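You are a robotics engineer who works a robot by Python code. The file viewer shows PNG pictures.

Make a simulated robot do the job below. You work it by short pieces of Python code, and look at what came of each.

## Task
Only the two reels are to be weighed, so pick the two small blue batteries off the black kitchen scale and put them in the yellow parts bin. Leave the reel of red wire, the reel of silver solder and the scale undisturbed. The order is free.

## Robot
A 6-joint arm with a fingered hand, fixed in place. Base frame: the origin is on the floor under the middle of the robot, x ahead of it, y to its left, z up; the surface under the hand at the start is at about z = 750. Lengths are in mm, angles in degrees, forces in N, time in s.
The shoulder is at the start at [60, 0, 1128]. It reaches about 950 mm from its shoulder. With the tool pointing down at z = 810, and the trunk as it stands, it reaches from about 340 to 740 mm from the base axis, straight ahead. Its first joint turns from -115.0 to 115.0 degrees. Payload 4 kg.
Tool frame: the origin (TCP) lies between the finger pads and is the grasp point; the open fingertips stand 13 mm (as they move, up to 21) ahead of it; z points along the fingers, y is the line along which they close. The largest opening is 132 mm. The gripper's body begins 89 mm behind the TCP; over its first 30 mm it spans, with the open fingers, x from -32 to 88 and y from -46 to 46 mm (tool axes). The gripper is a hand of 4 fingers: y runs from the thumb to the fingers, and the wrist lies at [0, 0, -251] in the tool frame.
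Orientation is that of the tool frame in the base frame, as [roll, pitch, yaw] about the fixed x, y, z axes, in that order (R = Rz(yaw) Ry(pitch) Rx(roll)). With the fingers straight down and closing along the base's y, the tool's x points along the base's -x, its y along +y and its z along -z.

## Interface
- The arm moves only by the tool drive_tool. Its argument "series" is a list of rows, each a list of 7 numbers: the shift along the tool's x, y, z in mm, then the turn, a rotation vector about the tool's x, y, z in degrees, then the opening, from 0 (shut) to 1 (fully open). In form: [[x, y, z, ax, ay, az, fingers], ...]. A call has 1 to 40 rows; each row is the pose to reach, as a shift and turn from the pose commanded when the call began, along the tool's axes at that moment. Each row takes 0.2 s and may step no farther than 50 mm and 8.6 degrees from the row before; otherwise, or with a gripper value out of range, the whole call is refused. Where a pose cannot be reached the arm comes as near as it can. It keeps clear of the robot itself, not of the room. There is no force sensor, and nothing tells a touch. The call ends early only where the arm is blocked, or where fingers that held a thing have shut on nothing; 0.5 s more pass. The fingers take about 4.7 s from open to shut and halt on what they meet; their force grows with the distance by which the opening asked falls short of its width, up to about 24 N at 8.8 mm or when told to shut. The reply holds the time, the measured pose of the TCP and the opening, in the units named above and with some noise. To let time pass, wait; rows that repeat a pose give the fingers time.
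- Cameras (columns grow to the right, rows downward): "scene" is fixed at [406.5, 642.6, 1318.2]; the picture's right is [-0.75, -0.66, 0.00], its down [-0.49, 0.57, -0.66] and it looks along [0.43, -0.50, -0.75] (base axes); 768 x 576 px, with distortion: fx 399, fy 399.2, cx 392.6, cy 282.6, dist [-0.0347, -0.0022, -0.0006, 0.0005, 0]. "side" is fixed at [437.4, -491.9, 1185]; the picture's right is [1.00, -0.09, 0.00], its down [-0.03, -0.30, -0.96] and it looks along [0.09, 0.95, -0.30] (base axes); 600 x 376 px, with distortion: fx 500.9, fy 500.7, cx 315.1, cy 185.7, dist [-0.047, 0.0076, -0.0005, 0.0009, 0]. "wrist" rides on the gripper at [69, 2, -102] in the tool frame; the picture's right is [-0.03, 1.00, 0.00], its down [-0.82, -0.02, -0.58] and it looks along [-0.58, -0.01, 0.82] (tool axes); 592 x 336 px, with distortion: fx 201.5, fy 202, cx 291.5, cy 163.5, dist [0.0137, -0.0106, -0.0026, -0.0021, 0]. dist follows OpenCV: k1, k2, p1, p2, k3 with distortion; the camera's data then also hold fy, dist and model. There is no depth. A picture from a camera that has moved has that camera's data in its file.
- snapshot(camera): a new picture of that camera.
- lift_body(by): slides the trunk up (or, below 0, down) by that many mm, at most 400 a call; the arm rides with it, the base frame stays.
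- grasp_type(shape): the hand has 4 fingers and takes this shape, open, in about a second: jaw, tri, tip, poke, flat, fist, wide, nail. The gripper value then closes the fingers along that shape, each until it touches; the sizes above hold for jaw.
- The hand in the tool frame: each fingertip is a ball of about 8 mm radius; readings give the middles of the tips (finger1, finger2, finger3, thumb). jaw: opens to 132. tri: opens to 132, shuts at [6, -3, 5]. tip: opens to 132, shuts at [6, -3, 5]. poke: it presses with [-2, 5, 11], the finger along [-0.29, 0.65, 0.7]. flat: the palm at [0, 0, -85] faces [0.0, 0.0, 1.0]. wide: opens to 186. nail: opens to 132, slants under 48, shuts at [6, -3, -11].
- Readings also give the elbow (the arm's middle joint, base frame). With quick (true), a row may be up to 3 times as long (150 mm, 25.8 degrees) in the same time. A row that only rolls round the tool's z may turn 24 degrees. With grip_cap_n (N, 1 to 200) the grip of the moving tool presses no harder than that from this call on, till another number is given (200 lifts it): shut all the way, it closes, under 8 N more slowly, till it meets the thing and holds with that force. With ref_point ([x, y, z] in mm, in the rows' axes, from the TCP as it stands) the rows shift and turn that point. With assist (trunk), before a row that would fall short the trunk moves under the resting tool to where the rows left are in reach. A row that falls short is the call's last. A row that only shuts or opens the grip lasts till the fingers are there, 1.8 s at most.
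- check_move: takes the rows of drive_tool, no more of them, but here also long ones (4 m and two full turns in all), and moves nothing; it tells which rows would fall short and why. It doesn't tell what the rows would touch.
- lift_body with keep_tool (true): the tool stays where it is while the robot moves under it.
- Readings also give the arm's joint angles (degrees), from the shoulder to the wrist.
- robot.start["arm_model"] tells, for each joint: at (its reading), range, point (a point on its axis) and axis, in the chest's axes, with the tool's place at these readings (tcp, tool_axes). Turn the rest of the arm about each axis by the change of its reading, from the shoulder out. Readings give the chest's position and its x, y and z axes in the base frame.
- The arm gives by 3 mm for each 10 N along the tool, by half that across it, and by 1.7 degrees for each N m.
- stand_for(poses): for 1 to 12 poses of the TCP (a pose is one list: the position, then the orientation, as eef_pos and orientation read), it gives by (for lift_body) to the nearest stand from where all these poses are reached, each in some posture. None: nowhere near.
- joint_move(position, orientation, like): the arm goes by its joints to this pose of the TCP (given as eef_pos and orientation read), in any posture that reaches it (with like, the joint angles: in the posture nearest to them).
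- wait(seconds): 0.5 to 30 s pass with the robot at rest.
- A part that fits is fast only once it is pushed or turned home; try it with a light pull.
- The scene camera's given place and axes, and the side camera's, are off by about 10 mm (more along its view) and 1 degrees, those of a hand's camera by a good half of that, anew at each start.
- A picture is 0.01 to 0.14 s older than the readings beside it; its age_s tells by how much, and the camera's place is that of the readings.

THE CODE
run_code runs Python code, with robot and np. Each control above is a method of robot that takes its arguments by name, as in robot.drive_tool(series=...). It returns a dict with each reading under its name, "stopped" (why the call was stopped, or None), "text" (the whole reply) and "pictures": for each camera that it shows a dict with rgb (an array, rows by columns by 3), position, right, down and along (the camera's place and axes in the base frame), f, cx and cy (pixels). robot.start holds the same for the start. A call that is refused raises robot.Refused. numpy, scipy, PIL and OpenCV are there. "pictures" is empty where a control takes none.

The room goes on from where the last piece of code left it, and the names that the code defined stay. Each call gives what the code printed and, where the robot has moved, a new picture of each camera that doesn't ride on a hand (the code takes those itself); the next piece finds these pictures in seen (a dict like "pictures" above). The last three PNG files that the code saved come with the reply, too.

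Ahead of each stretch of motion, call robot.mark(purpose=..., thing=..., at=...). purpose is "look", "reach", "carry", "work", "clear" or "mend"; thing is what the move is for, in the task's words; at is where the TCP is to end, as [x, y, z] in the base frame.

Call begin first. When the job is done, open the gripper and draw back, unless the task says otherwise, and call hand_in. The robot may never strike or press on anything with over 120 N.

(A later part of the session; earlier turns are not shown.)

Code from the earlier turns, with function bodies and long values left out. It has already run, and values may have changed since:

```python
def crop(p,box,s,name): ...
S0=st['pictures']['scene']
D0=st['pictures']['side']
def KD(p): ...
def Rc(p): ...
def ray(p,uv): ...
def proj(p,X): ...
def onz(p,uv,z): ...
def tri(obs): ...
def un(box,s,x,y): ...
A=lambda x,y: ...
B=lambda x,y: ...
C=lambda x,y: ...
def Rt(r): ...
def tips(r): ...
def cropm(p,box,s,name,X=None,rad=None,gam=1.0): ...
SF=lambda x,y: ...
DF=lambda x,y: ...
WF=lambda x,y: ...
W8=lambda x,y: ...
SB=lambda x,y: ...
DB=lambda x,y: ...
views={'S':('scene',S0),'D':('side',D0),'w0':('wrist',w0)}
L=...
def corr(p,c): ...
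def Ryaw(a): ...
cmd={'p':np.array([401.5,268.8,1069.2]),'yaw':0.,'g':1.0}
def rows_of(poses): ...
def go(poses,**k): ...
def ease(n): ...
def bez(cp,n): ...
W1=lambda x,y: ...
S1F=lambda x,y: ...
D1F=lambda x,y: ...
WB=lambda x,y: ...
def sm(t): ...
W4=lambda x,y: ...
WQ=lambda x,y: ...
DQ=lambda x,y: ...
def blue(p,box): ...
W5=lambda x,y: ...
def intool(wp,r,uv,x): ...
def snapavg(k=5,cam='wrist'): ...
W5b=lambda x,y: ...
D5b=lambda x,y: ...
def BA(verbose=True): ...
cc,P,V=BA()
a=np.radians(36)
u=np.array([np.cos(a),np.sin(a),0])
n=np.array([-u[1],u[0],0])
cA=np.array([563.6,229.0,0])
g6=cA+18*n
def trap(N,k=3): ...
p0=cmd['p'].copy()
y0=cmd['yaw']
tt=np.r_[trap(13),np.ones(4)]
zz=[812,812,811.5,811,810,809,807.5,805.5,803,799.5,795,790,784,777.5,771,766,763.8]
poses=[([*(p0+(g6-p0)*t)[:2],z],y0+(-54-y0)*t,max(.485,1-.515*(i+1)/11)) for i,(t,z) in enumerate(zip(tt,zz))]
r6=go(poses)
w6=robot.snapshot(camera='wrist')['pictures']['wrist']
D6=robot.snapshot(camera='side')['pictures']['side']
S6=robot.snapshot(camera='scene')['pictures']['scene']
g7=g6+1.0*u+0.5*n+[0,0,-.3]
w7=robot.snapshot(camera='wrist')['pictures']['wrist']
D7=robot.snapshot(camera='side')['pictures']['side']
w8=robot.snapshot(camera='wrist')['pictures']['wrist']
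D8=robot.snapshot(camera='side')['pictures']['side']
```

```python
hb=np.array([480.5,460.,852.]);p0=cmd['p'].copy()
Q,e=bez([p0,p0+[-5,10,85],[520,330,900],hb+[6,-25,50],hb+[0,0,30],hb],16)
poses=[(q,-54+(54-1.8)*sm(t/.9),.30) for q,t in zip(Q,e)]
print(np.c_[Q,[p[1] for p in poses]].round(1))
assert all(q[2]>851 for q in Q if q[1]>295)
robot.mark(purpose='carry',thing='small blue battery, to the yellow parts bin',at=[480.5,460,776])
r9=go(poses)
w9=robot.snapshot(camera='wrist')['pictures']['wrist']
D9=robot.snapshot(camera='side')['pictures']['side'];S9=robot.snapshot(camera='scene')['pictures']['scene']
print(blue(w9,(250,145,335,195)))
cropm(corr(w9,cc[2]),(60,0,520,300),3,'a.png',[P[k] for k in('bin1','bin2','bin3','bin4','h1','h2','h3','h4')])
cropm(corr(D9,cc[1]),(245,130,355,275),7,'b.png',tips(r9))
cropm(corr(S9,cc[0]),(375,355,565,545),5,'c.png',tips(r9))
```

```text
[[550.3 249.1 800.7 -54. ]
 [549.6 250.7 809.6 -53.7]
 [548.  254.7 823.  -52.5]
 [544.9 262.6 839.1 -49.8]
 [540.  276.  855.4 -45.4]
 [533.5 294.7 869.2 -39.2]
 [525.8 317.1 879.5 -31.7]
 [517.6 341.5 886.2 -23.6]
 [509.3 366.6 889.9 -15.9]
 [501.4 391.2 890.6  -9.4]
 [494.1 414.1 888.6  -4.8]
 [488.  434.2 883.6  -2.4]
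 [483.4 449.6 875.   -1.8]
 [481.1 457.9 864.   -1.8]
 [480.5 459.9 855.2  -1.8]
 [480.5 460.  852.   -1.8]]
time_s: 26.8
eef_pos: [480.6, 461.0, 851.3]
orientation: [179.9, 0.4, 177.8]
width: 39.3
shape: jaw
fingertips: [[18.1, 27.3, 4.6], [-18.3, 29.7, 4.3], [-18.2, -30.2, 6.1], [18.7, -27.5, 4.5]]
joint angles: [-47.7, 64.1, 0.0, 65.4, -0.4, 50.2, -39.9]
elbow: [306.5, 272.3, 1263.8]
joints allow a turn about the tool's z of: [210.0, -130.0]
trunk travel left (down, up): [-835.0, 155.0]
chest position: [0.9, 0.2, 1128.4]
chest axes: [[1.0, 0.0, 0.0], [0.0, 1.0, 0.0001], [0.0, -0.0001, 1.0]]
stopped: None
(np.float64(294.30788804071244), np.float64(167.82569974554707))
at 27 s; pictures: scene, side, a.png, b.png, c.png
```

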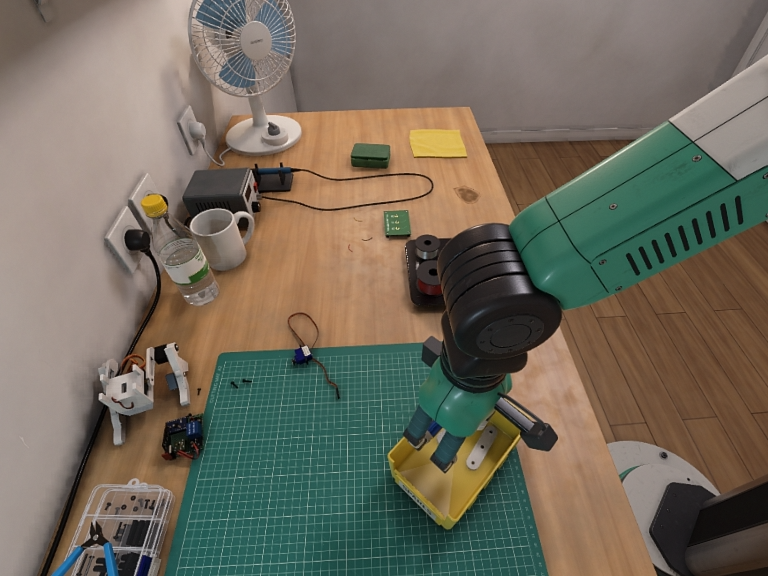

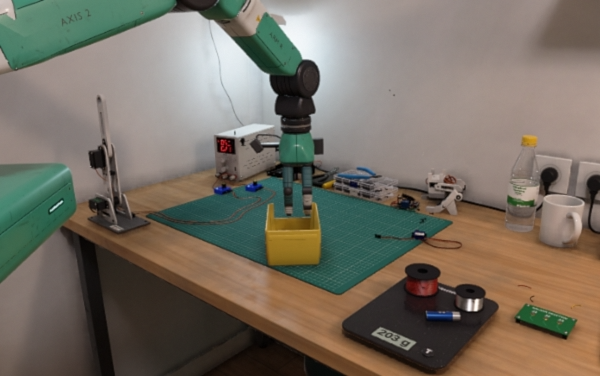

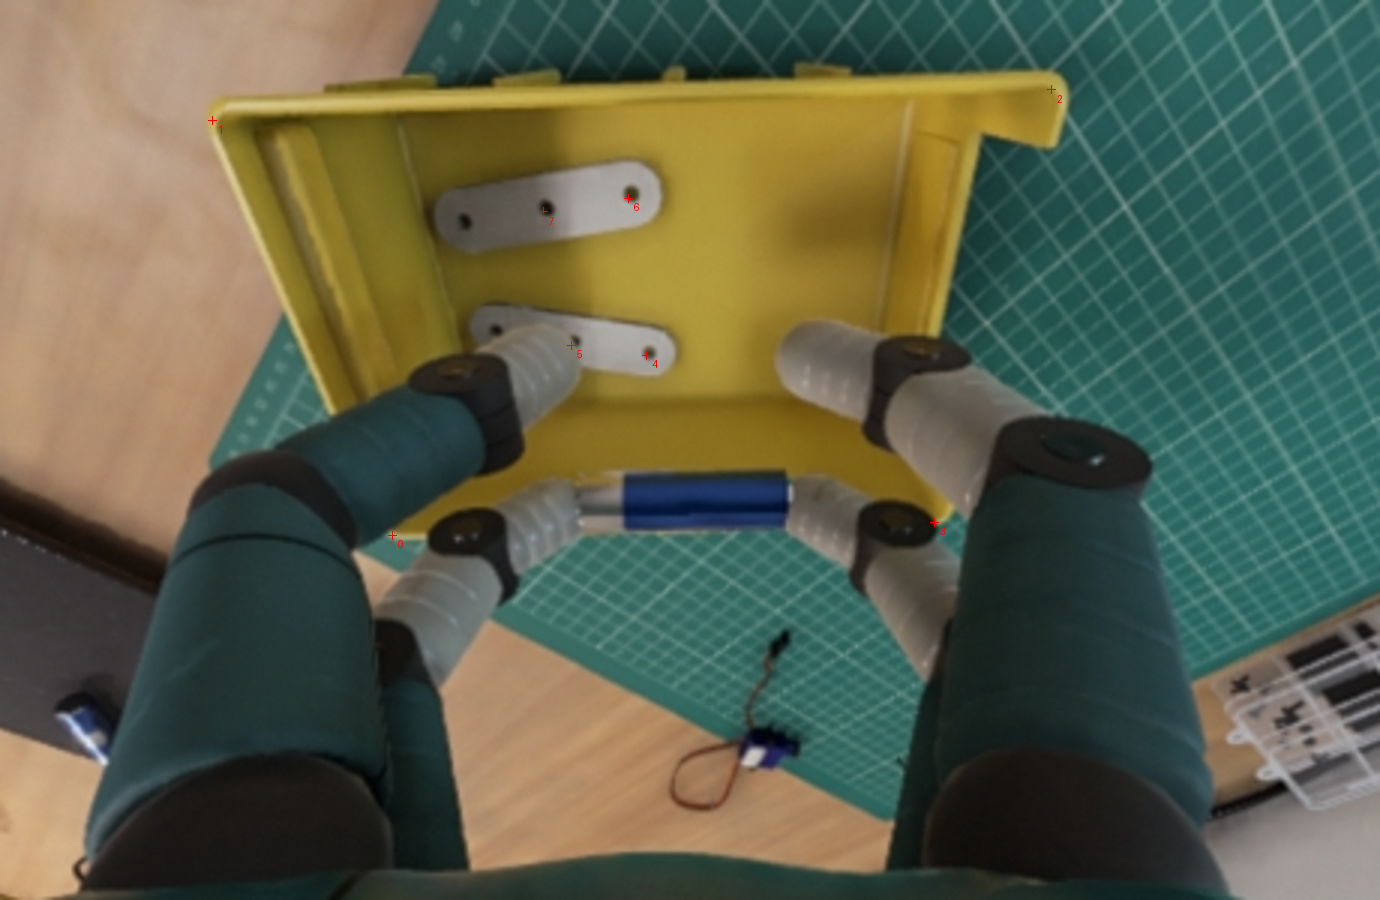

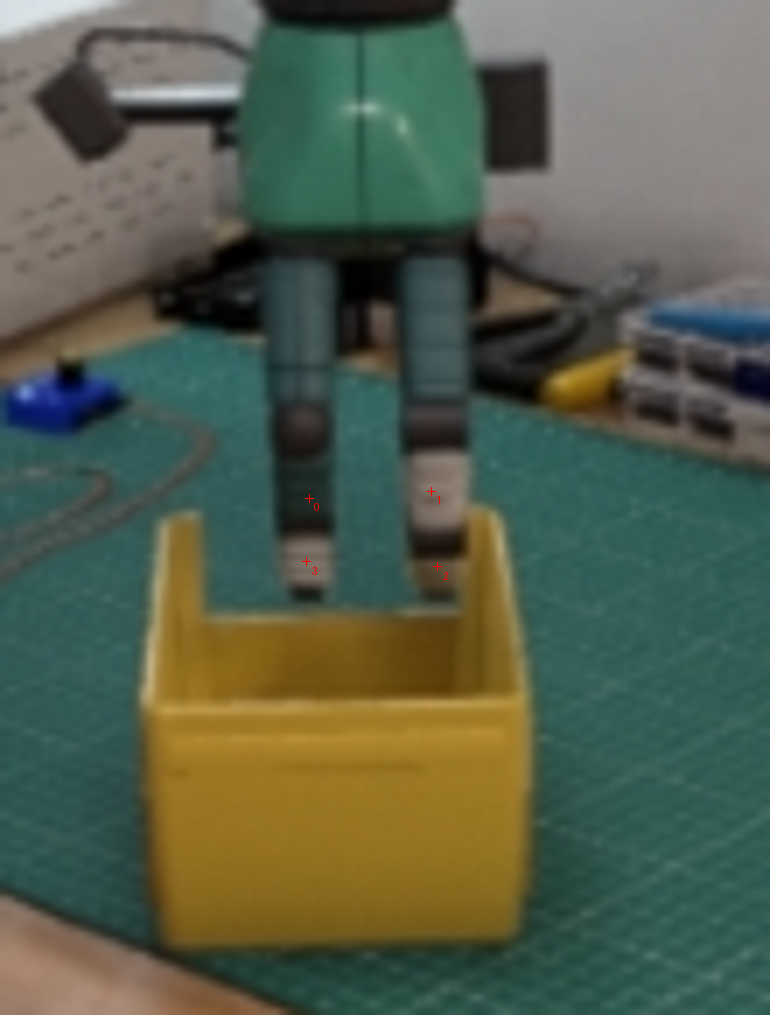

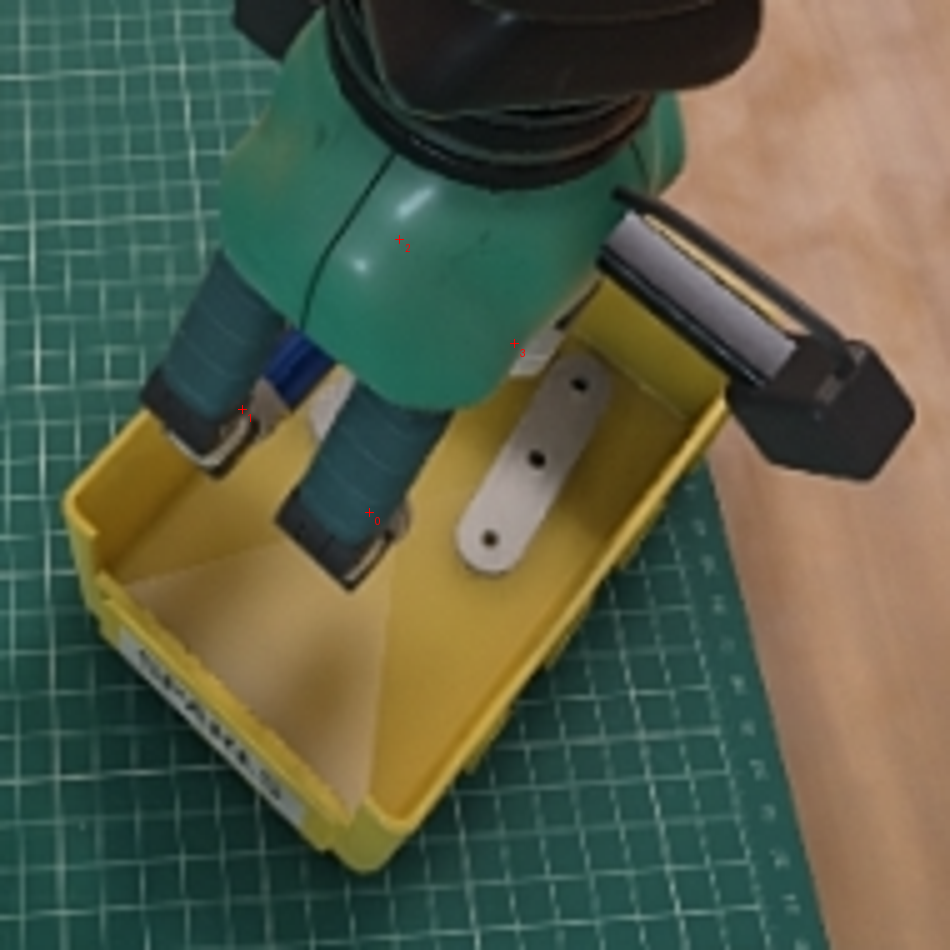

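```python
W9=lambda x,y:un((60,0),3,x,y);WC=lambda x,y:un((290,0),5,x,y)
views['w9']=('wrist',w9);views['w6']=('wrist',w6)
for k,uv in {'h1':(650,353),'h2':(574,342),'h3':(631,194),'h4':(547,208),'servo':(753,756)}.items():L[k]['w9']=W9(*uv)
L['h5']={'w9':W9(465,221),'S':SB(579,384)};L['h6']={'w9':W9(496,330),'S':SB(477,309)}
L['fl']={'w9':W9(983,134),'w4':WC(1059,182),'D':DB(262,298)}
L['fb']={'w9':W9(399,120),'S':SB(686,418)}
L['g0']['w6']=un((160,70),5,718,37)
cc,P,V=BA()
w=V['w9']
print('ledge',[onz(w,W9(*uv),z).round(1) for z in(815,810) for uv in[(308,127),(390,380)]])
print('back rim inner',[onz(w,W9(*uv),827.5).round(1) for uv in[(225,128),(336,405)]])
print('left rim inner',[onz(w,W9(*uv),827.5).round(1) for uv in[(260,115),(1030,88)]])
print('right rim',[onz(w,W9(*uv),827.5).round(1) for uv in[(410,538),(850,527),(945,518)]])
print('front top inner',[onz(w,W9(*uv),794.5).round(1) for uv in[(968,140),(928,330)]])
print('floor front',[onz(w,W9(*uv),759).round(1) for uv in[(910,105),(880,325)]],'floor right',[onz(w,W9(*uv),759).round(1) for uv in[(580,402),(760,398)]])
print('jaw40',[intool(w9,r9,W9(*uv),x) for uv,x in [((922,350),27.5),((971,360),27.5),((1073,450),28.5),((1153,467),28.5),((188,510),20)]])
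print(tri([(V['S'],SB(450,143)),(V['w4'],WC(190,517))]),tri([(V['S'],SB(742,368)),(w,W9(308,127))]))
```

```text
[[-2.71 -2.63  2.4  -0.03 -0.48 -0.17]
 [-1.57 -2.21 -7.2  -0.23 -0.54  0.16]
 [ 2.33  5.24 -4.25 -0.14  0.24 -0.13]] 20.113378431407334
{'w0': [0.15, 0.07, -0.06, -0.04, 0.11, -0.04], 'w1': [0.22, 0.12, -0.12, -0.0, 0.04, -0.03], 'w2': [0.13, -0.56, 0.4, 0.09, 0.02, -0.01], 'w4': [0.2, 0.29, -0.41, 0.03, -0.05, 0.13], 'w5': [-0.63, -0.03, -0.08, -0.05, -0.13, 0.01], 'w9': [-0.31, 0.19, 0.16, -0.04, -0.01, -0.11], 'w6': [0.09, -0.02, -0.01, 0.0, 0.01, 0.0]}
red [676.5 238.9 802.4] [0.6 0.6 0.8] {'S': 0.4, 'D': 0.2, 'w0': 0.4, 'w1': 0.1, 'w2': 0.2, 'w5': 0.5}
silver [736.8 178.7 794.4] [0.8 0.9 1. ] {'S': 0.1, 'D': 0.1, 'w0': 0.2}
T [634.9  63.5 772.4] [0.6 0.6 0.8] {'S': 0.2, 'D': 0.2, 'w0': 0.2, 'w1': 0.1, 'w2': 0.0}
d1 [626.   89.1 769.9] [0.6 0.5 0.9] {'S': 0.3, 'D': 0.3, 'w0': 0.3, 'w1': 0.3, 'w2': 0.1}
d2 [609.3  71.9 769.1] [0.6 0.6 0.9] {'S': 0.4, 'D': 0.3, 'w0': 0.2, 'w1': 0.1, 'w2': 0.1}
d3 [566.1 114.6 769.5] [0.5 0.5 0.9] {'S': 0.3, 'D': 0.3, 'w0': 0.5, 'w1': 0.3, 'w2': 0.1}
bin1 [516.3 375.6 826.9] [0.6 0.6 0.8] {'S': 0.3, 'D': 0.5, 'w0': 0.7, 'w4': 0.3, 'w5': 0.2}
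bin2 [415.9 378.3 827.9] [0.7 0.8 1.1] {'S': 0.3, 'D': 0.2, 'w0': 0.3}
bin3 [420.2 533.6 826.2] [0.9 1.  1.4] {'S': 0.1, 'D': 0.4, 'w0': 0.3}
bin4 [521.1 529.1 827.2] [0.9 1.  1.2] {'S': 0.2, 'D': 0.5, 'w4': 0.0}
h1 [494.5 446.6 760.9] [0.8 0.7 1.5] {'S': 0.1, 'w0': 0.2, 'w4': 0.1, 'w9': 0.1}
h2 [489.1 421.2 761.3] [0.7 0.7 1.5] {'S': 0.0, 'w0': 0.4, 'w4': 0.1, 'w9': 0.1}
h3 [444.6 446.4 760.9] [0.7 0.7 1.4] {'S': 0.1, 'w0': 0.1, 'w4': 0.2, 'w9': 0.3}
h4 [446.9 420.5 761.2] [0.7 0.7 1.4] {'S': 0.2, 'w0': 0.4, 'w4': 0.2, 'w9': 0.1}
bA [600.3 141.3 778. ] [0.7 0.8 0.9] {'S': 0.2, 'D': 0.1, 'w0': 0.1}
bB [681.  141.  777.5] [0.7 0.7 0.9] {'S': 0.2, 'D': 0.2, 'w0': 0.3, 'w1': 0.2}
cap [992.1 524.8 962.5] [1.8 1.5 1.6] {'S': 0.0, 'D': 0.1}
servo [743.8 481.9 764.7] [1.2 0.9 1.4] {'S': 0.1, 'D': 0.1, 'w0': 0.4, 'w5': 0.1, 'w9': 0.1}
g0 [536.4 281.7 753.5] [0.6 0.6 1.3] {'w5': 0.1, 'w4': 0.1, 'w6': 0.0}
g3 [516.  303.5 752. ] [0.6 0.7 1.4] {'w5': 0.3, 'w4': 0.4}
g8 [479.9 339.2 751.8] [0.6 0.8 1.3] {'w5': 0.1, 'w4': 0.1}
d4 [582.7 131.5 769.6] [0.6 0.7 0.8] {'w5': 0.1, 'w4': 0.2, 'D': 0.3}
h5 [449.8 393.6 757.7] [1.2 2.5 6.1] {'w9': 0.1, 'S': 0.1}
h6 [483.9 395.  759.5] [1.3 1.6 3.8] {'w9': 0.0, 'S': 0.0}
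fl [431.  535.2 792.4] [0.8 1.2 1.7] {'w9': 0.3, 'w4': 0.4, 'D': 0.1}
fb [421.7 388.8 772.6] [ 1.   6.5 14.9] {'w9': 0.0, 'S': 0.0}
ledge [array([419.4, 387.5, 815. ]), array([475.4, 384.2, 815. ]), array([419.7, 384.7, 810. ]), array([477.7, 381.3, 810. ])]
back rim inner [array([418. , 378.8, 827.5]), array([475.7, 375.9, 827.5])]
left rim inner [array([416.3, 386.3, 827.5]), array([420.1, 528. , 827.5])]
right rim [array([518.2, 379.6, 827.5]), array([521.6, 504.7, 827.5]), array([520. , 531. , 827.5])]
front top inner [array([431.9, 531.2, 794.5]), array([478.3, 529.5, 794.5])]
floor front [array([426.9, 526.9, 759. ]), array([490. , 526.2, 759. ])] floor right [array([512.9, 418.8, 759. ]), array([515.1, 485.3, 759. ])]
jaw40 [array([27.5, 42.4, -9.5]), array([ 27.5,  49.2, -14.2]), array([ 28.5,  50.4, -44.5]), array([ 28.5,  57.9, -48.7]), array([ 20. , -67. , -42.3])]
(array([510.6, 384.6, 814.5]), [1.2, 1.2]) (array([416.7, 407.9, 853.6]), [0.7, 0.7])
at 27 s; pictures: none, as the robot has not moved
```

```python
pl=np.array([480.5,461.,774.8]);p0=cmd['p'].copy()
Q,e=bez([p0,pl],7)
robot.mark(purpose='carry',thing='small blue battery, to the yellow parts bin',at=pl.tolist())
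r10=go([(q,-1.8,.30) for q in Q])
if r10['stopped'] is None and abs(r10['eef_pos'][2]-pl[2])<3:
    robot.mark(purpose='clear',thing='small blue battery in the yellow parts bin',at=pl.tolist())
    r11=go([(pl,-1.8,.42)])
w11=robot.snapshot(camera='wrist')['pictures']['wrist'];S11=robot.snapshot(camera='scene')['pictures']['scene']
cropm(corr(w11,cc[2]),(60,0,520,300),3,'a.png')
cropm(corr(S11,cc[0]),(375,355,565,545),5,'c.png')
```

```text
time_s: 28.7
eef_pos: [480.0, 460.0, 776.1]
orientation: [-179.9, 0.4, 178.3]
width: 39.3
shape: jaw
fingertips: [[18.1, 27.3, 4.6], [-18.3, 29.7, 4.3], [-18.1, -29.8, 4.8], [18.7, -27.5, 4.5]]
joint angles: [-47.8, 72.2, 0.0, 62.5, -0.5, 45.0, -40.2]
elbow: [316.2, 283.4, 1208.4]
joints allow a turn about the tool's z of: [210.0, -130.0]
trunk travel left (down, up): [-835.0, 155.0]
chest position: [0.8, 0.2, 1128.5]
chest axes: [[1.0, 0.0, 0.0001], [0.0, 1.0, 0.0001], [-0.0001, -0.0001, 1.0]]
stopped: None
time_s: 30.0
eef_pos: [479.4, 461.9, 775.3]
orientation: [-179.9, 0.4, 178.3]
width: 51.9
shape: jaw
fingertips: [[17.8, 34.6, 4.7], [-18.0, 30.2, 3.8], [-17.5, -30.0, 4.5], [17.6, -34.5, 4.9]]
joint angles: [-47.8, 72.3, 0.0, 62.5, -0.4, 45.0, -40.3]
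elbow: [316.2, 283.4, 1208.4]
joints allow a turn about the tool's z of: [210.0, -130.0]
trunk travel left (down, up): [-835.0, 155.0]
chest position: [0.9, 0.3, 1128.4]
chest axes: [[1.0, 0.0, 0.0], [0.0, 1.0, 0.0], [0.0, 0.0, 1.0]]
stopped: None
at 30 s; pictures: scene, side, a.png, c.png
```

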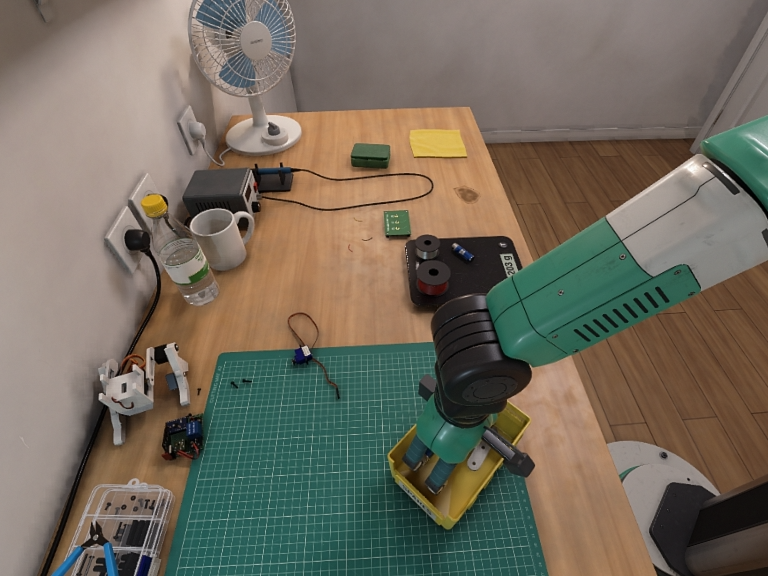

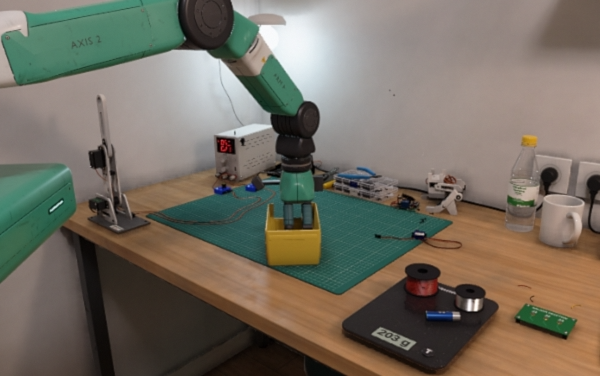

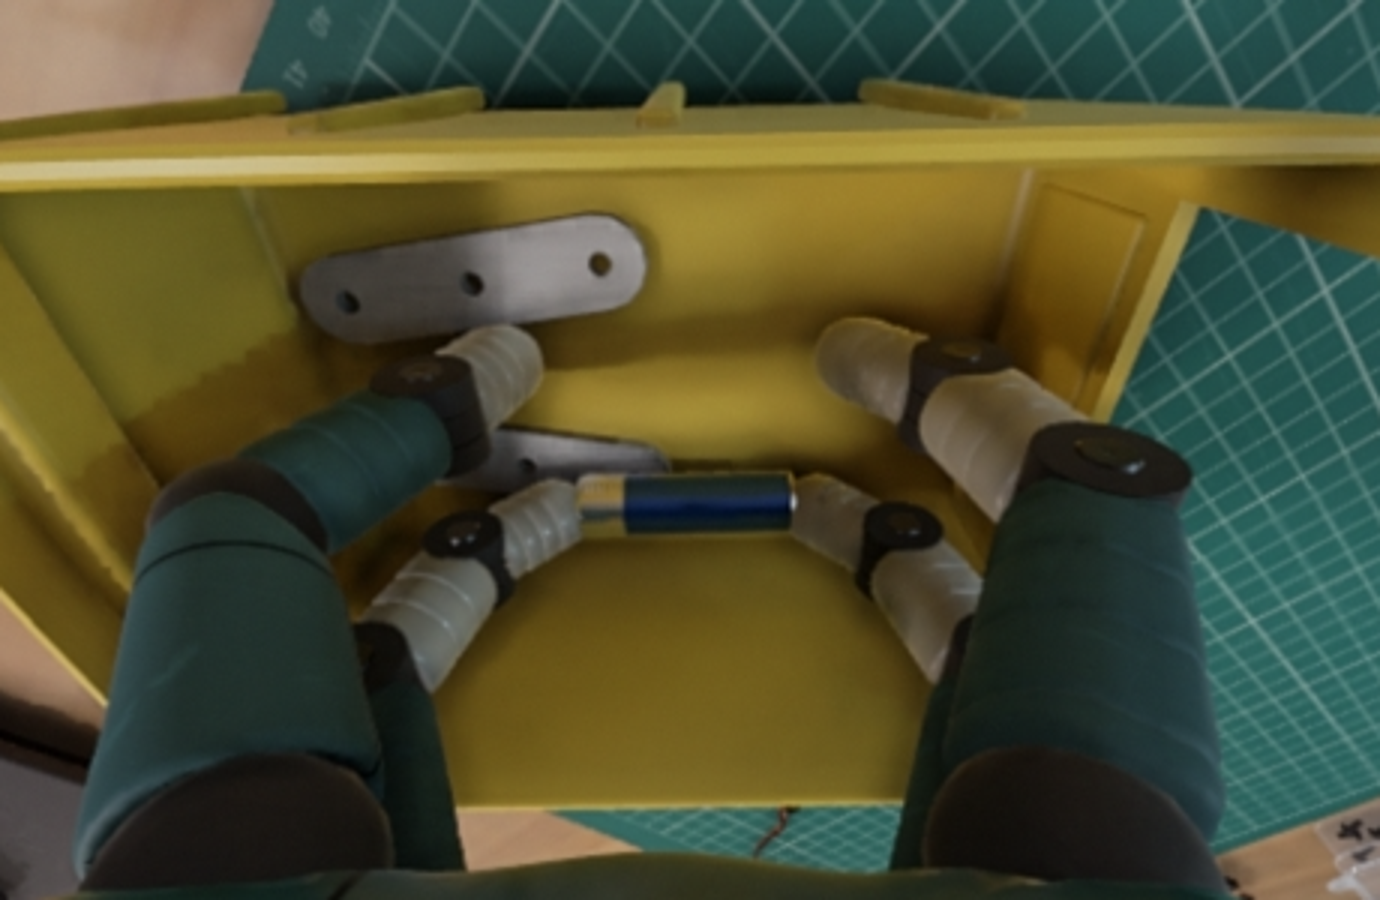

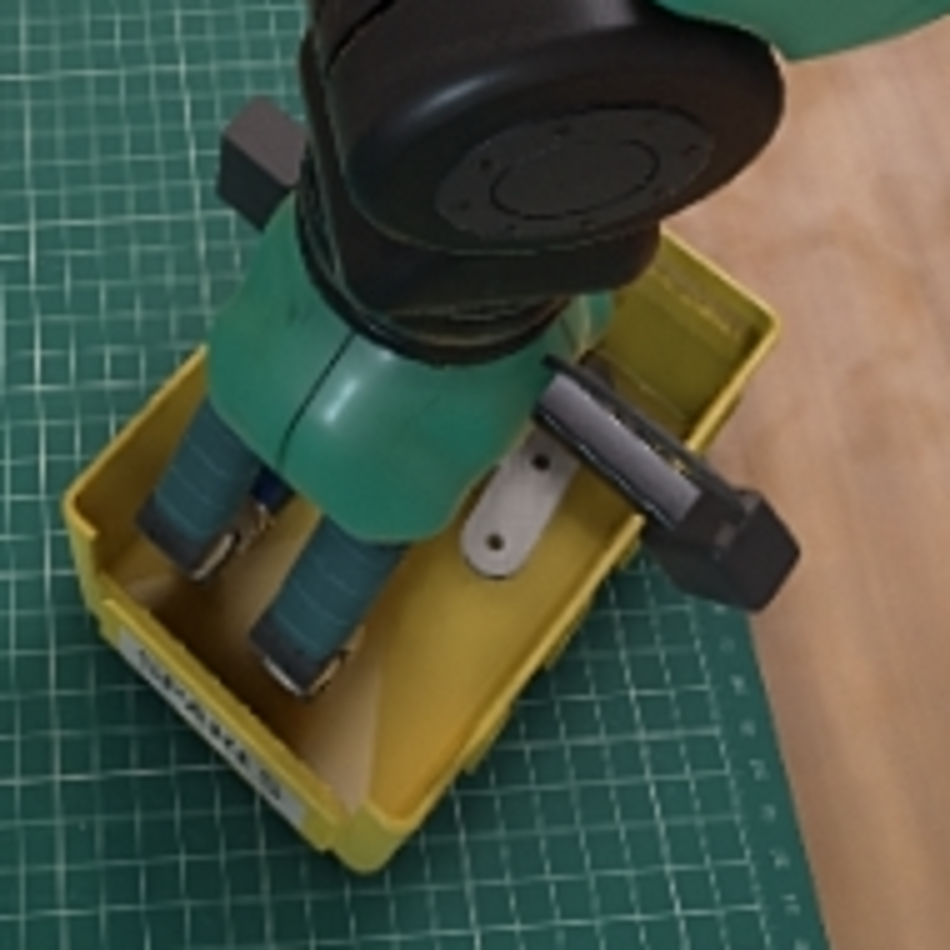

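```python
rr=robot.snapshot(camera='wrist');w12=rr['pictures']['wrist'];print({k:v for k,v in rr.items() if k!='pictures'})
cropm(corr(w11,cc[2]),(160,80,420,220),5,'a.png',gam=.7)
cropm(corr(w12,cc[2]),(160,80,420,220),5,'b.png',gam=.7)
cropm(corr(w9,cc[2]),(160,80,420,220),5,'c.png',gam=.7)
```

```text
{'stopped': None, 'text': 'taken', 'taken': ''}
at 30 s; pictures: a.png, b.png, c.png
```

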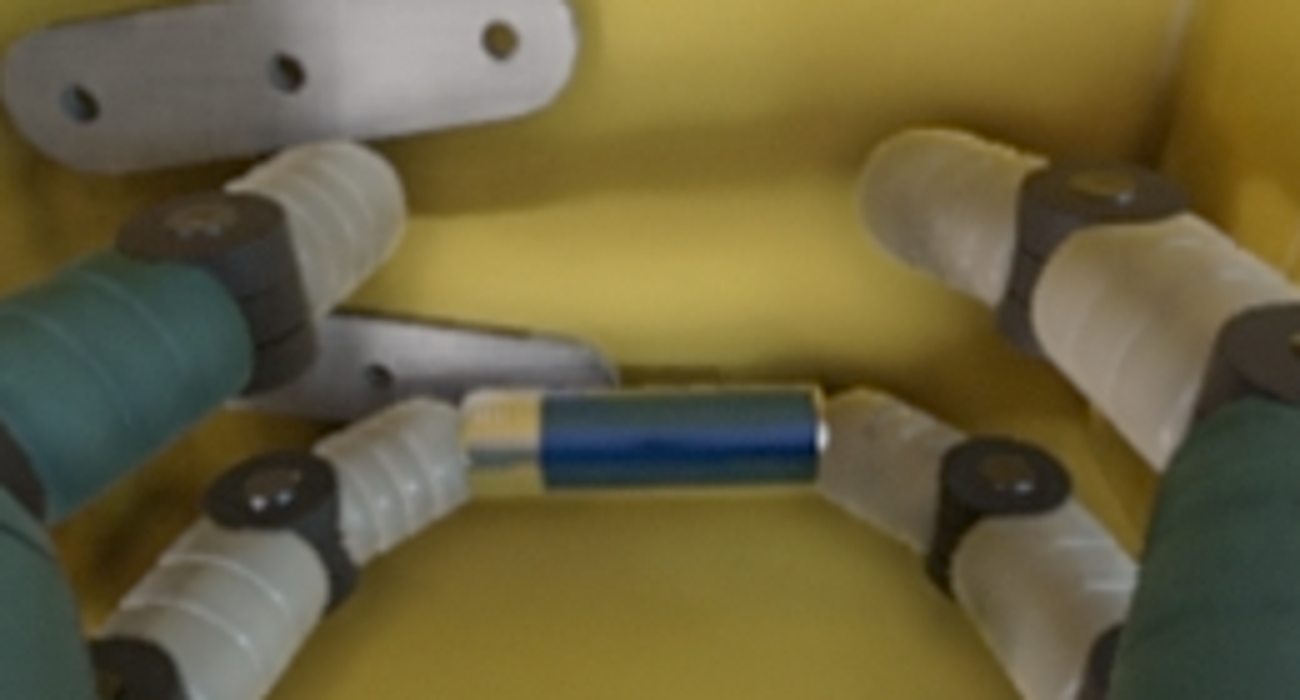

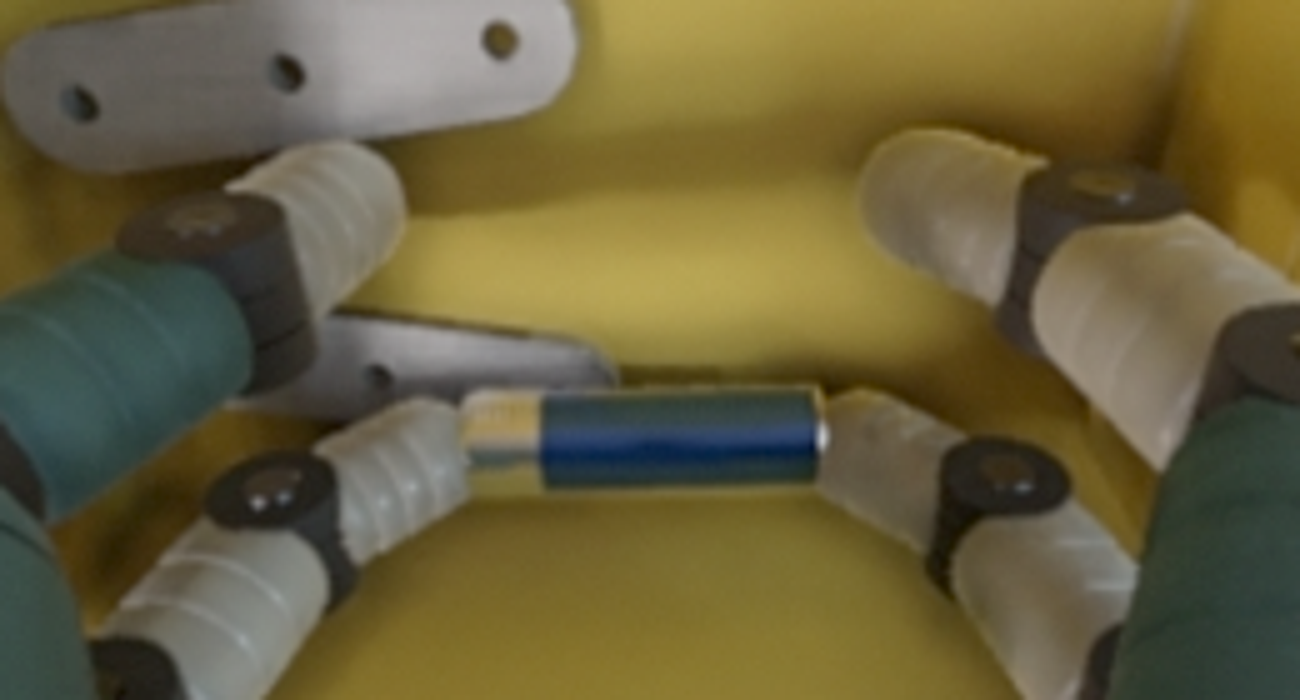

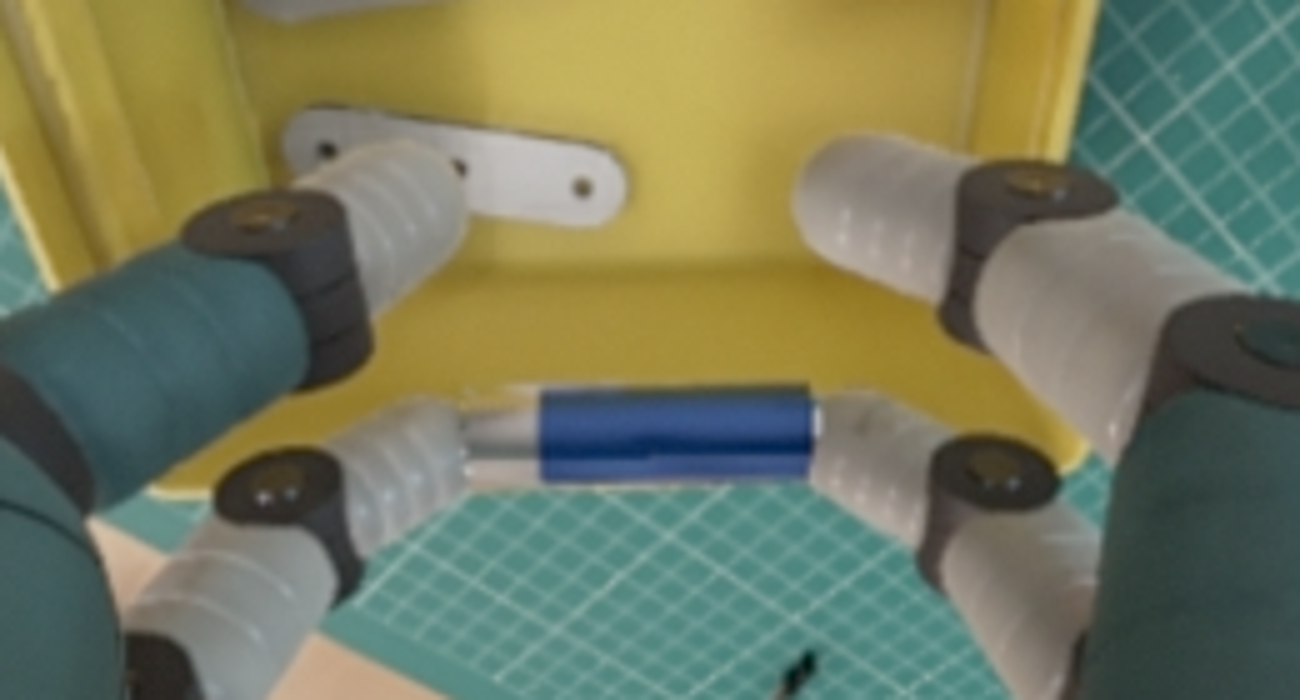

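```python
robot.mark(purpose='clear',thing='small blue battery in the yellow parts bin',at=pl.tolist())
r12=go([(pl,-1.8,.475)])
w12=robot.snapshot(camera='wrist')['pictures']['wrist'];S12=robot.snapshot(camera='scene')['pictures']['scene']
cropm(corr(w12,cc[2]),(60,0,520,300),3,'a.png',gam=.8)
cropm(corr(S12,cc[0]),(375,355,565,545),5,'c.png')
```

```text
time_s: 31.8
eef_pos: [480.4, 460.4, 775.5]
orientation: [-179.9, 0.4, 178.3]
width: 62.4
shape: jaw
fingertips: [[18.2, 38.7, 5.0], [-18.2, 38.8, 5.0], [-18.0, -40.3, 4.8], [17.8, -39.5, 4.8]]
joint angles: [-47.8, 72.2, 0.0, 62.5, -0.4, 45.0, -40.2]
elbow: [316.2, 283.4, 1208.4]
joints allow a turn about the tool's z of: [210.0, -130.0]
trunk travel left (down, up): [-835.0, 155.0]
chest position: [0.9, 0.3, 1128.4]
chest axes: [[1.0, 0.0, 0.0], [0.0, 1.0, 0.0], [0.0, 0.0, 1.0]]
stopped: None
at 32 s; pictures: scene, side, a.png, c.png
```

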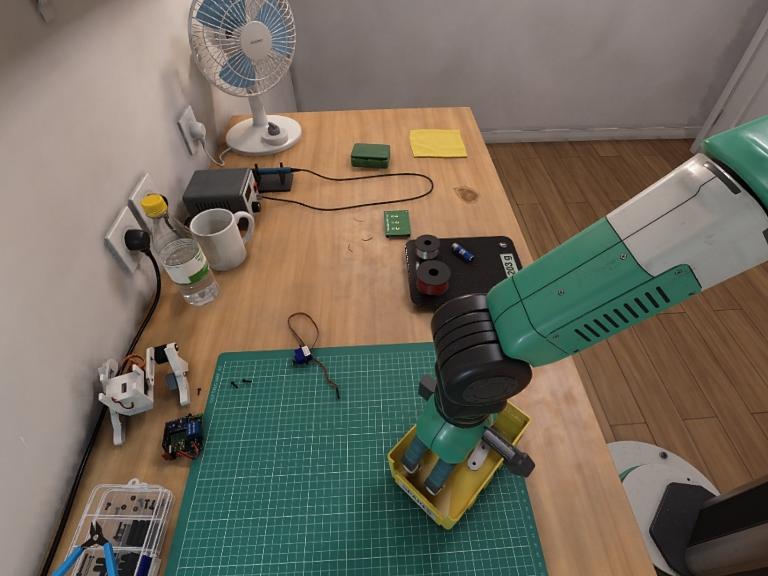

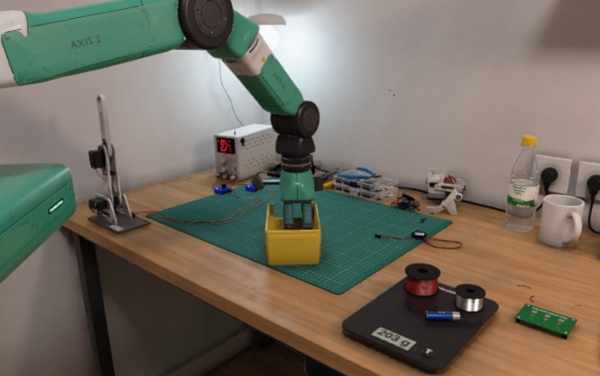

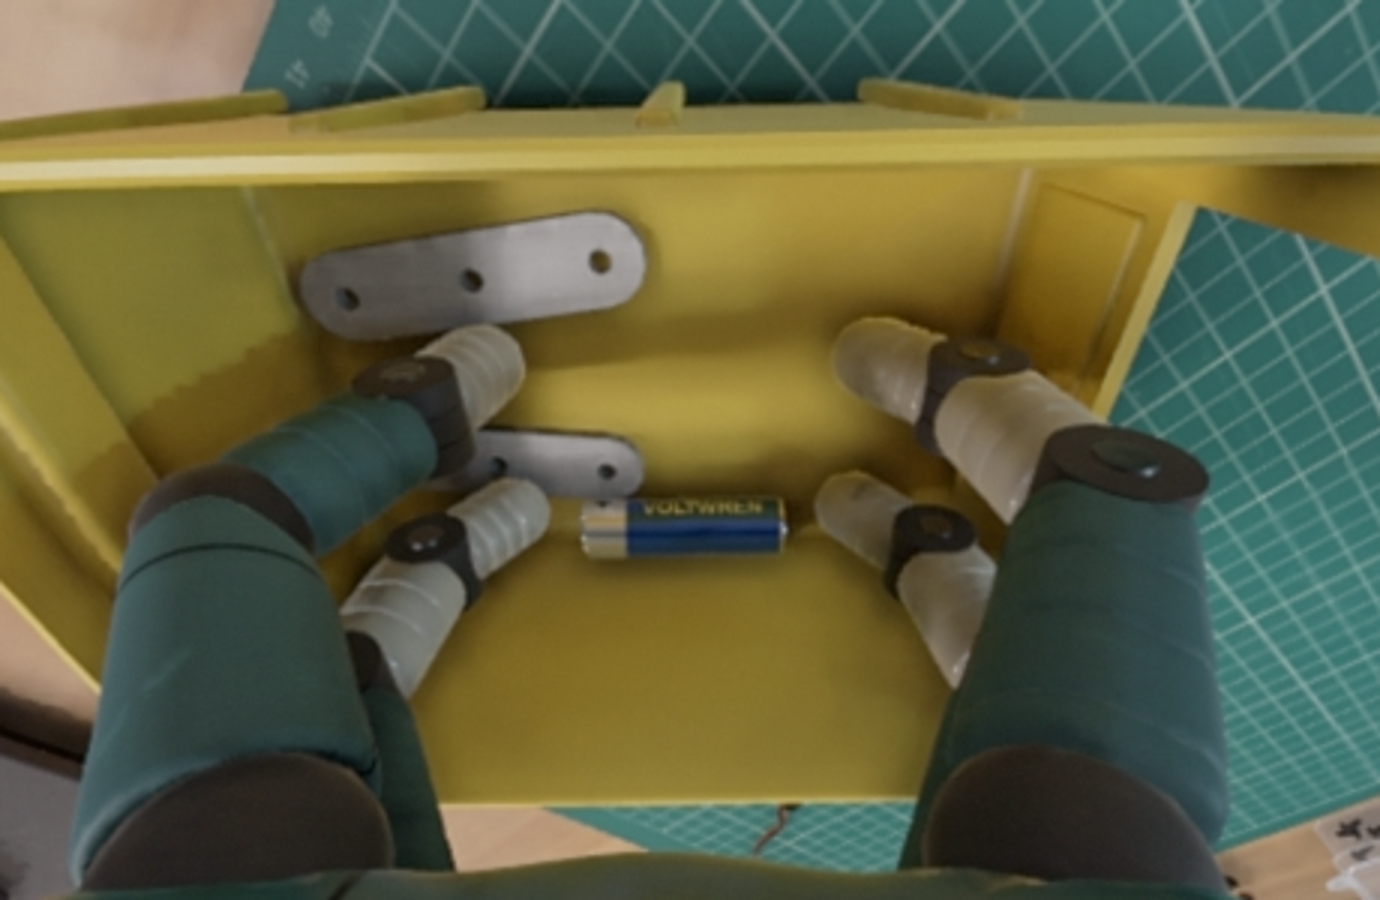

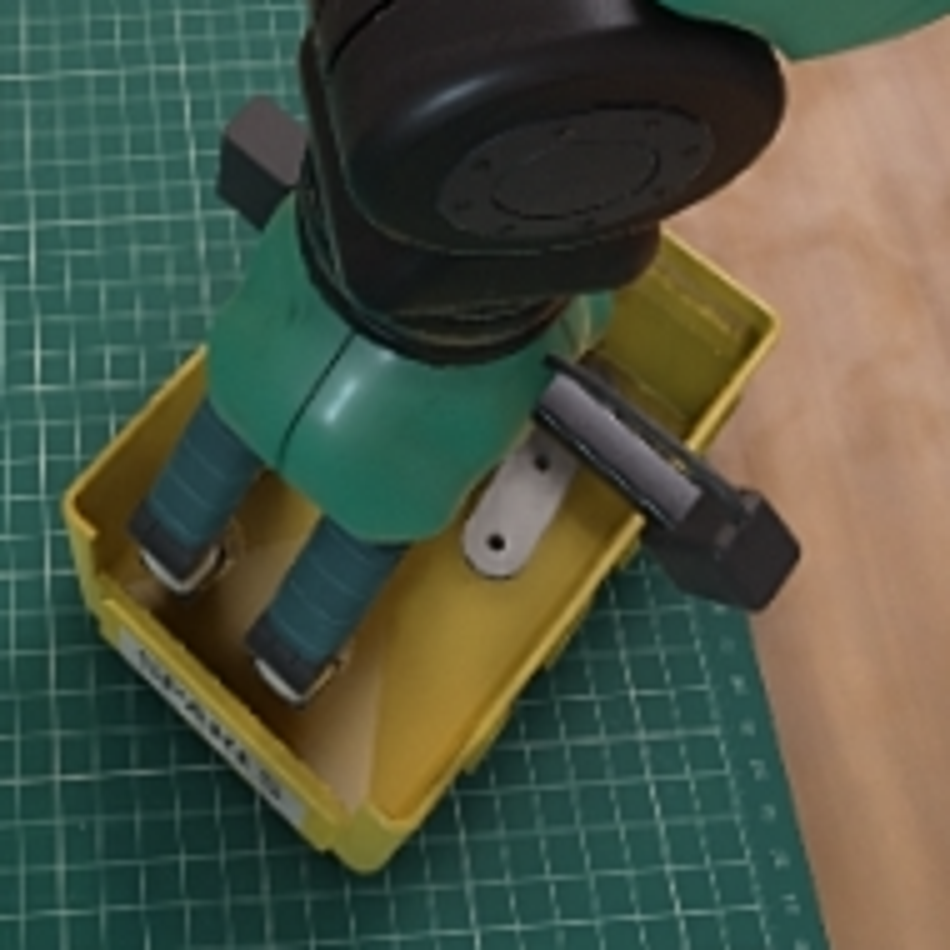

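```python
S=corr(snapavg(3,'scene'),cc[0]);D=corr(snapavg(3,'side'),cc[1])
bs=(445,238,480,268);bd=(420,305,465,325)
print(tri([(V['S'],blue(S0,bs)),(V['D'],blue(D0,bd))]),tri([(S,blue(S,bs)),(D,blue(D,bd))]))
print(onz(V['S'],blue(S0,bs),777.5),onz(S,blue(S,bs),777.5),onz(V['D'],blue(D0,bd),777.5),onz(D,blue(D,bd),777.5))
print([onz(V['w4'],W4(*uv),z).round(1) for uv,z in[((101,620),777),((112,718),778)]],[onz(V['w5'],W5(*uv),z).round(1) for uv,z in[((192,383),777)]])
cropm(D,(410,295,480,335),16,'a.png',gam=.8)
cropm(S,(440,232,490,272),20,'b.png',gam=.8)
cropm(V['w4'],(115,150,160,200),18,'c.png',gam=.7)
```

```text
(array([675.8, 140.9, 777.8]), [0.1, 0.1]) (array([675.1, 139.7, 777.5]), [0.2, 0.2])
[675.79736481 140.67709691 777.5       ] [674.93302346 139.77298893 777.5       ] [676.13051736 141.56288622 777.5       ] [675.3672916  139.81207252 777.5       ]
[array([656.4, 142.9, 777. ]), array([705.1, 134.6, 778. ])] [array([655.9, 142.3, 777. ])]
at 36 s; pictures: a.png, b.png, c.png
```

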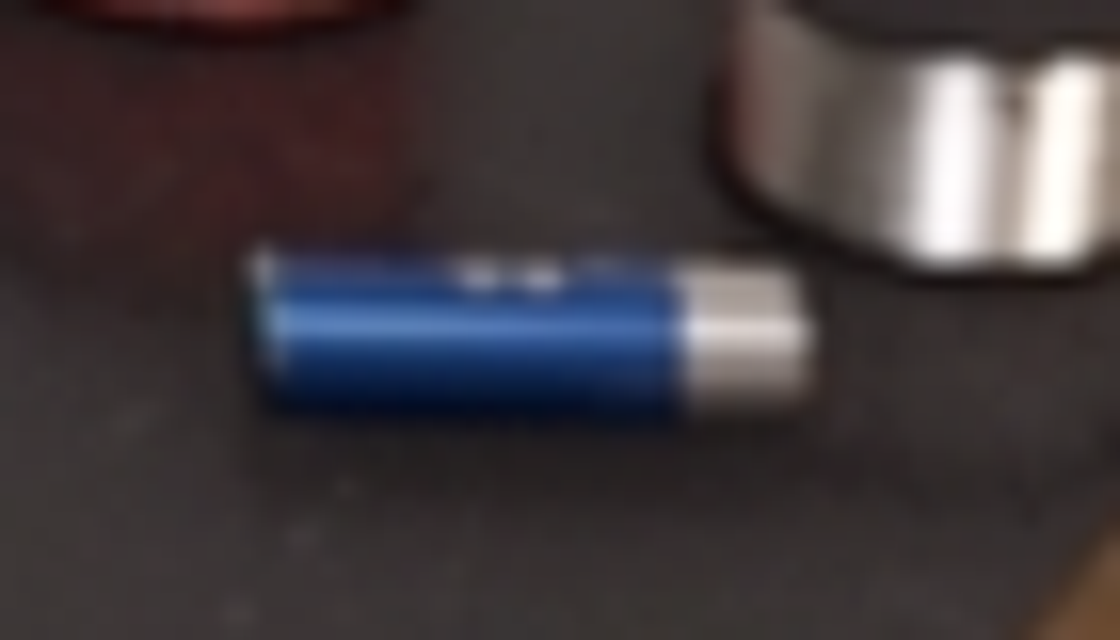

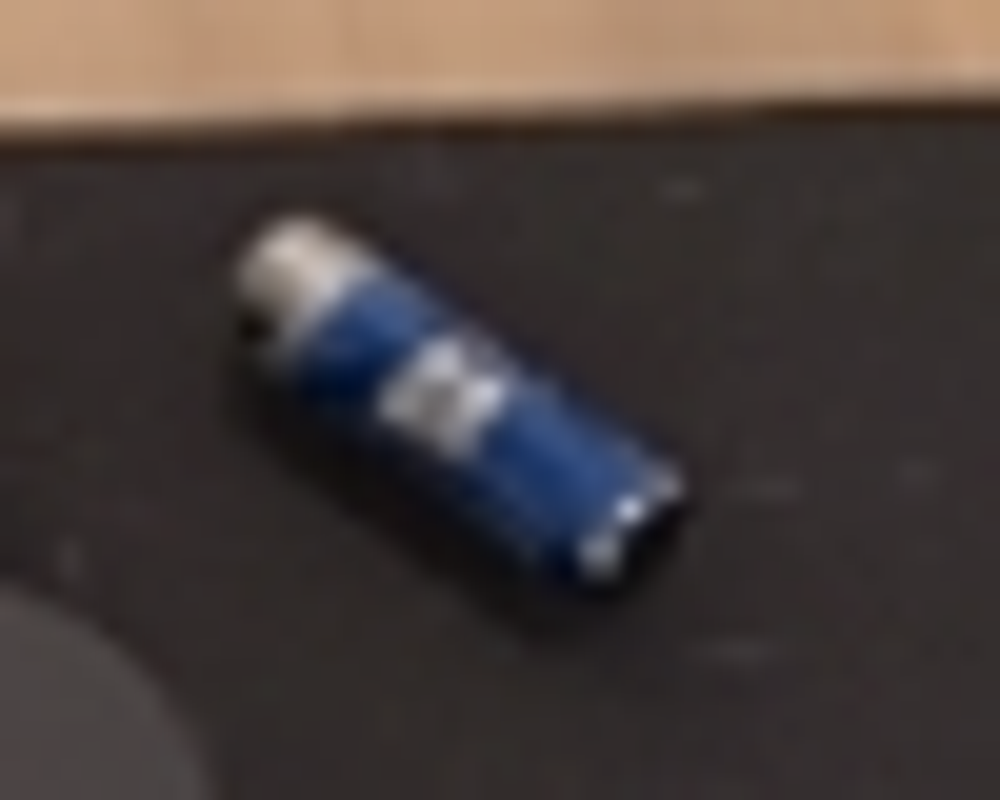

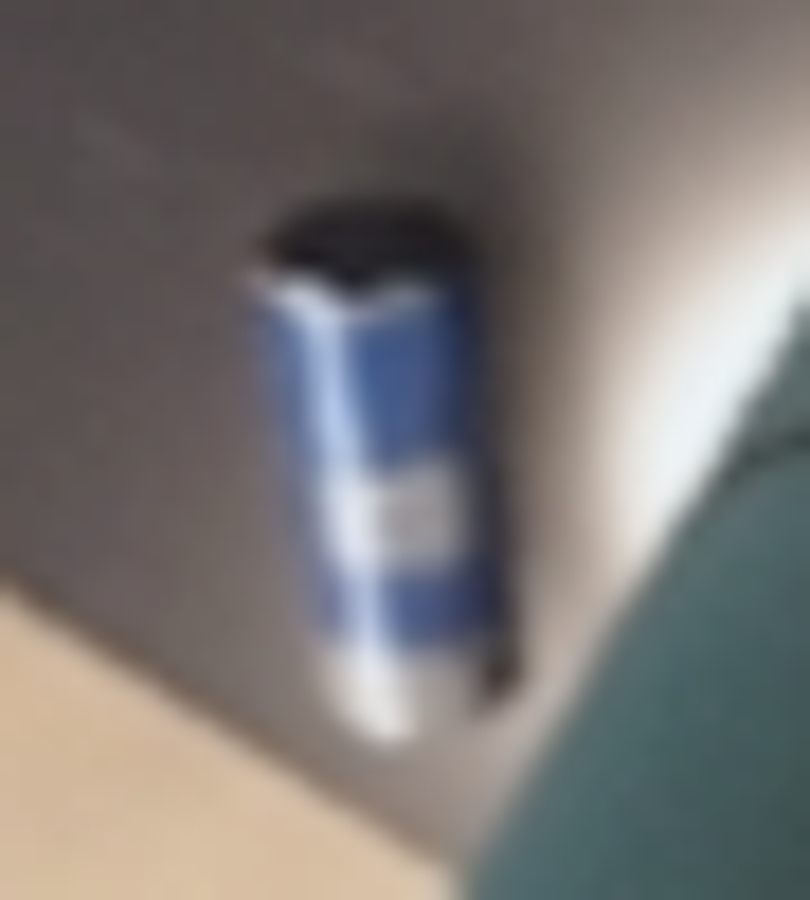

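```python
a=np.radians(-8.7);uB=np.array([np.cos(a),np.sin(a),0]);nB=np.array([-uB[1],uB[0],0])
cB=np.array([680.5,138.8,0]);hB=cB-18*nB;hB[2]=812
def path(segs,N):
    from math import comb
    Q=[]
    for cp in segs:
        cp=np.array(cp,float);m=len(cp)-1;t=np.linspace(0,1,200)
        Q.append(sum(comb(m,i)*((1-t)**(m-i)*t**i)[:,None]*cp[i] for i in range(m+1)))
    Q=np.vstack(Q);s=np.r_[0,np.cumsum(np.linalg.norm(np.diff(Q,axis=0),axis=1))];e=ease(N)
    return np.array([np.interp(e*s[-1],s,Q[:,j]) for j in range(3)]).T,e
p0=cmd['p'].copy();p1=p0+[0,0,75]
Q,e=path([[p0,p1],[p1,p1+[0,0,45],p1+[25,-45,55],hB+[-25,45,85],hB+[0,0,65],hB]],22)
tt=np.r_[np.zeros(6),trap(14),np.ones(2)]
poses=[(q,-1.8+83.1*t,.475) for q,t in zip(Q,tt)]
print(np.c_[Q,[p[1] for p in poses]].round(1))
ck=robot.check_move(series=rows_of(poses))['text'];print(ck)
assert 'every row is in reach' in ck
robot.mark(purpose='reach',thing='second small blue battery',at=[*hB[:2].round(1).tolist(),783.2])
r13=go(poses)
w13=robot.snapshot(camera='wrist')['pictures']['wrist']
D13=robot.snapshot(camera='side')['pictures']['side'];S13=robot.snapshot(camera='scene')['pictures']['scene']
cropm(corr(w13,cc[2]),(160,60,420,250),5,'a.png',np.r_[tips(r13),[P['red'],P['silver'],P['d4']]])
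cropm(corr(D13,cc[1]),(385,240,505,350),9,'b.png',tips(r13))
cropm(corr(S13,cc[0]),(375,355,545,540),5,'c.png')
```

```text
[[ 4.805e+02  4.610e+02  7.779e+02 -1.800e+00]
 [ 4.805e+02  4.610e+02  7.870e+02 -1.800e+00]
 [ 4.805e+02  4.610e+02  8.013e+02 -1.800e+00]
 [ 4.805e+02  4.610e+02  8.203e+02 -1.800e+00]
 [ 4.805e+02  4.610e+02  8.434e+02 -1.800e+00]
 [ 4.836e+02  4.555e+02  8.685e+02 -1.800e+00]
 [ 4.964e+02  4.333e+02  8.825e+02  5.000e-01]
 [ 5.121e+02  4.062e+02  8.887e+02  5.100e+00]
 [ 5.290e+02  3.772e+02  8.918e+02  1.200e+01]
 [ 5.465e+02  3.470e+02  8.931e+02  1.900e+01]
 [ 5.644e+02  3.164e+02  8.929e+02  2.590e+01]
 [ 5.822e+02  2.858e+02  8.915e+02  3.280e+01]
 [ 5.997e+02  2.557e+02  8.890e+02  3.980e+01]
 [ 6.166e+02  2.268e+02  8.853e+02  4.670e+01]
 [ 6.324e+02  1.995e+02  8.802e+02  5.360e+01]
 [ 6.469e+02  1.746e+02  8.734e+02  6.050e+01]
 [ 6.594e+02  1.529e+02  8.644e+02  6.740e+01]
 [ 6.693e+02  1.359e+02  8.523e+02  7.440e+01]
 [ 6.752e+02  1.256e+02  8.377e+02  7.900e+01]
 [ 6.773e+02  1.218e+02  8.241e+02  8.130e+01]
 [ 6.778e+02  1.211e+02  8.151e+02  8.130e+01]
 [ 6.778e+02  1.210e+02  8.120e+02  8.130e+01]]
every row is in reach
fingertips at the last pose, as now bent (base frame): [[637.0, 109.0, 807.0], [642.0, 144.0, 807.0], [719.0, 133.0, 807.0], [714.0, 97.0, 807.0]]
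time_s: 45.0
eef_pos: [677.8, 119.1, 812.8]
orientation: [-179.7, 0.0, -98.7]
width: 62.4
shape: jaw
fingertips: [[18.2, 38.7, 5.0], [-18.2, 38.8, 5.0], [-17.9, -39.1, 4.4], [17.8, -39.5, 4.8]]
joint angles: [-11.0, 69.0, 0.0, 62.0, 0.0, 48.7, -160.3]
elbow: [425.6, 74.1, 1231.8]
joints allow a turn about the tool's z of: [330.0, -10.0]
trunk travel left (down, up): [-835.0, 155.0]
chest position: [1.0, 0.3, 1128.4]
chest axes: [[1.0, 0.0, -0.0001], [0.0, 1.0, 0.0], [0.0001, 0.0, 1.0]]
stopped: None
at 45 s; pictures: scene, side, a.png, b.png, c.png
```

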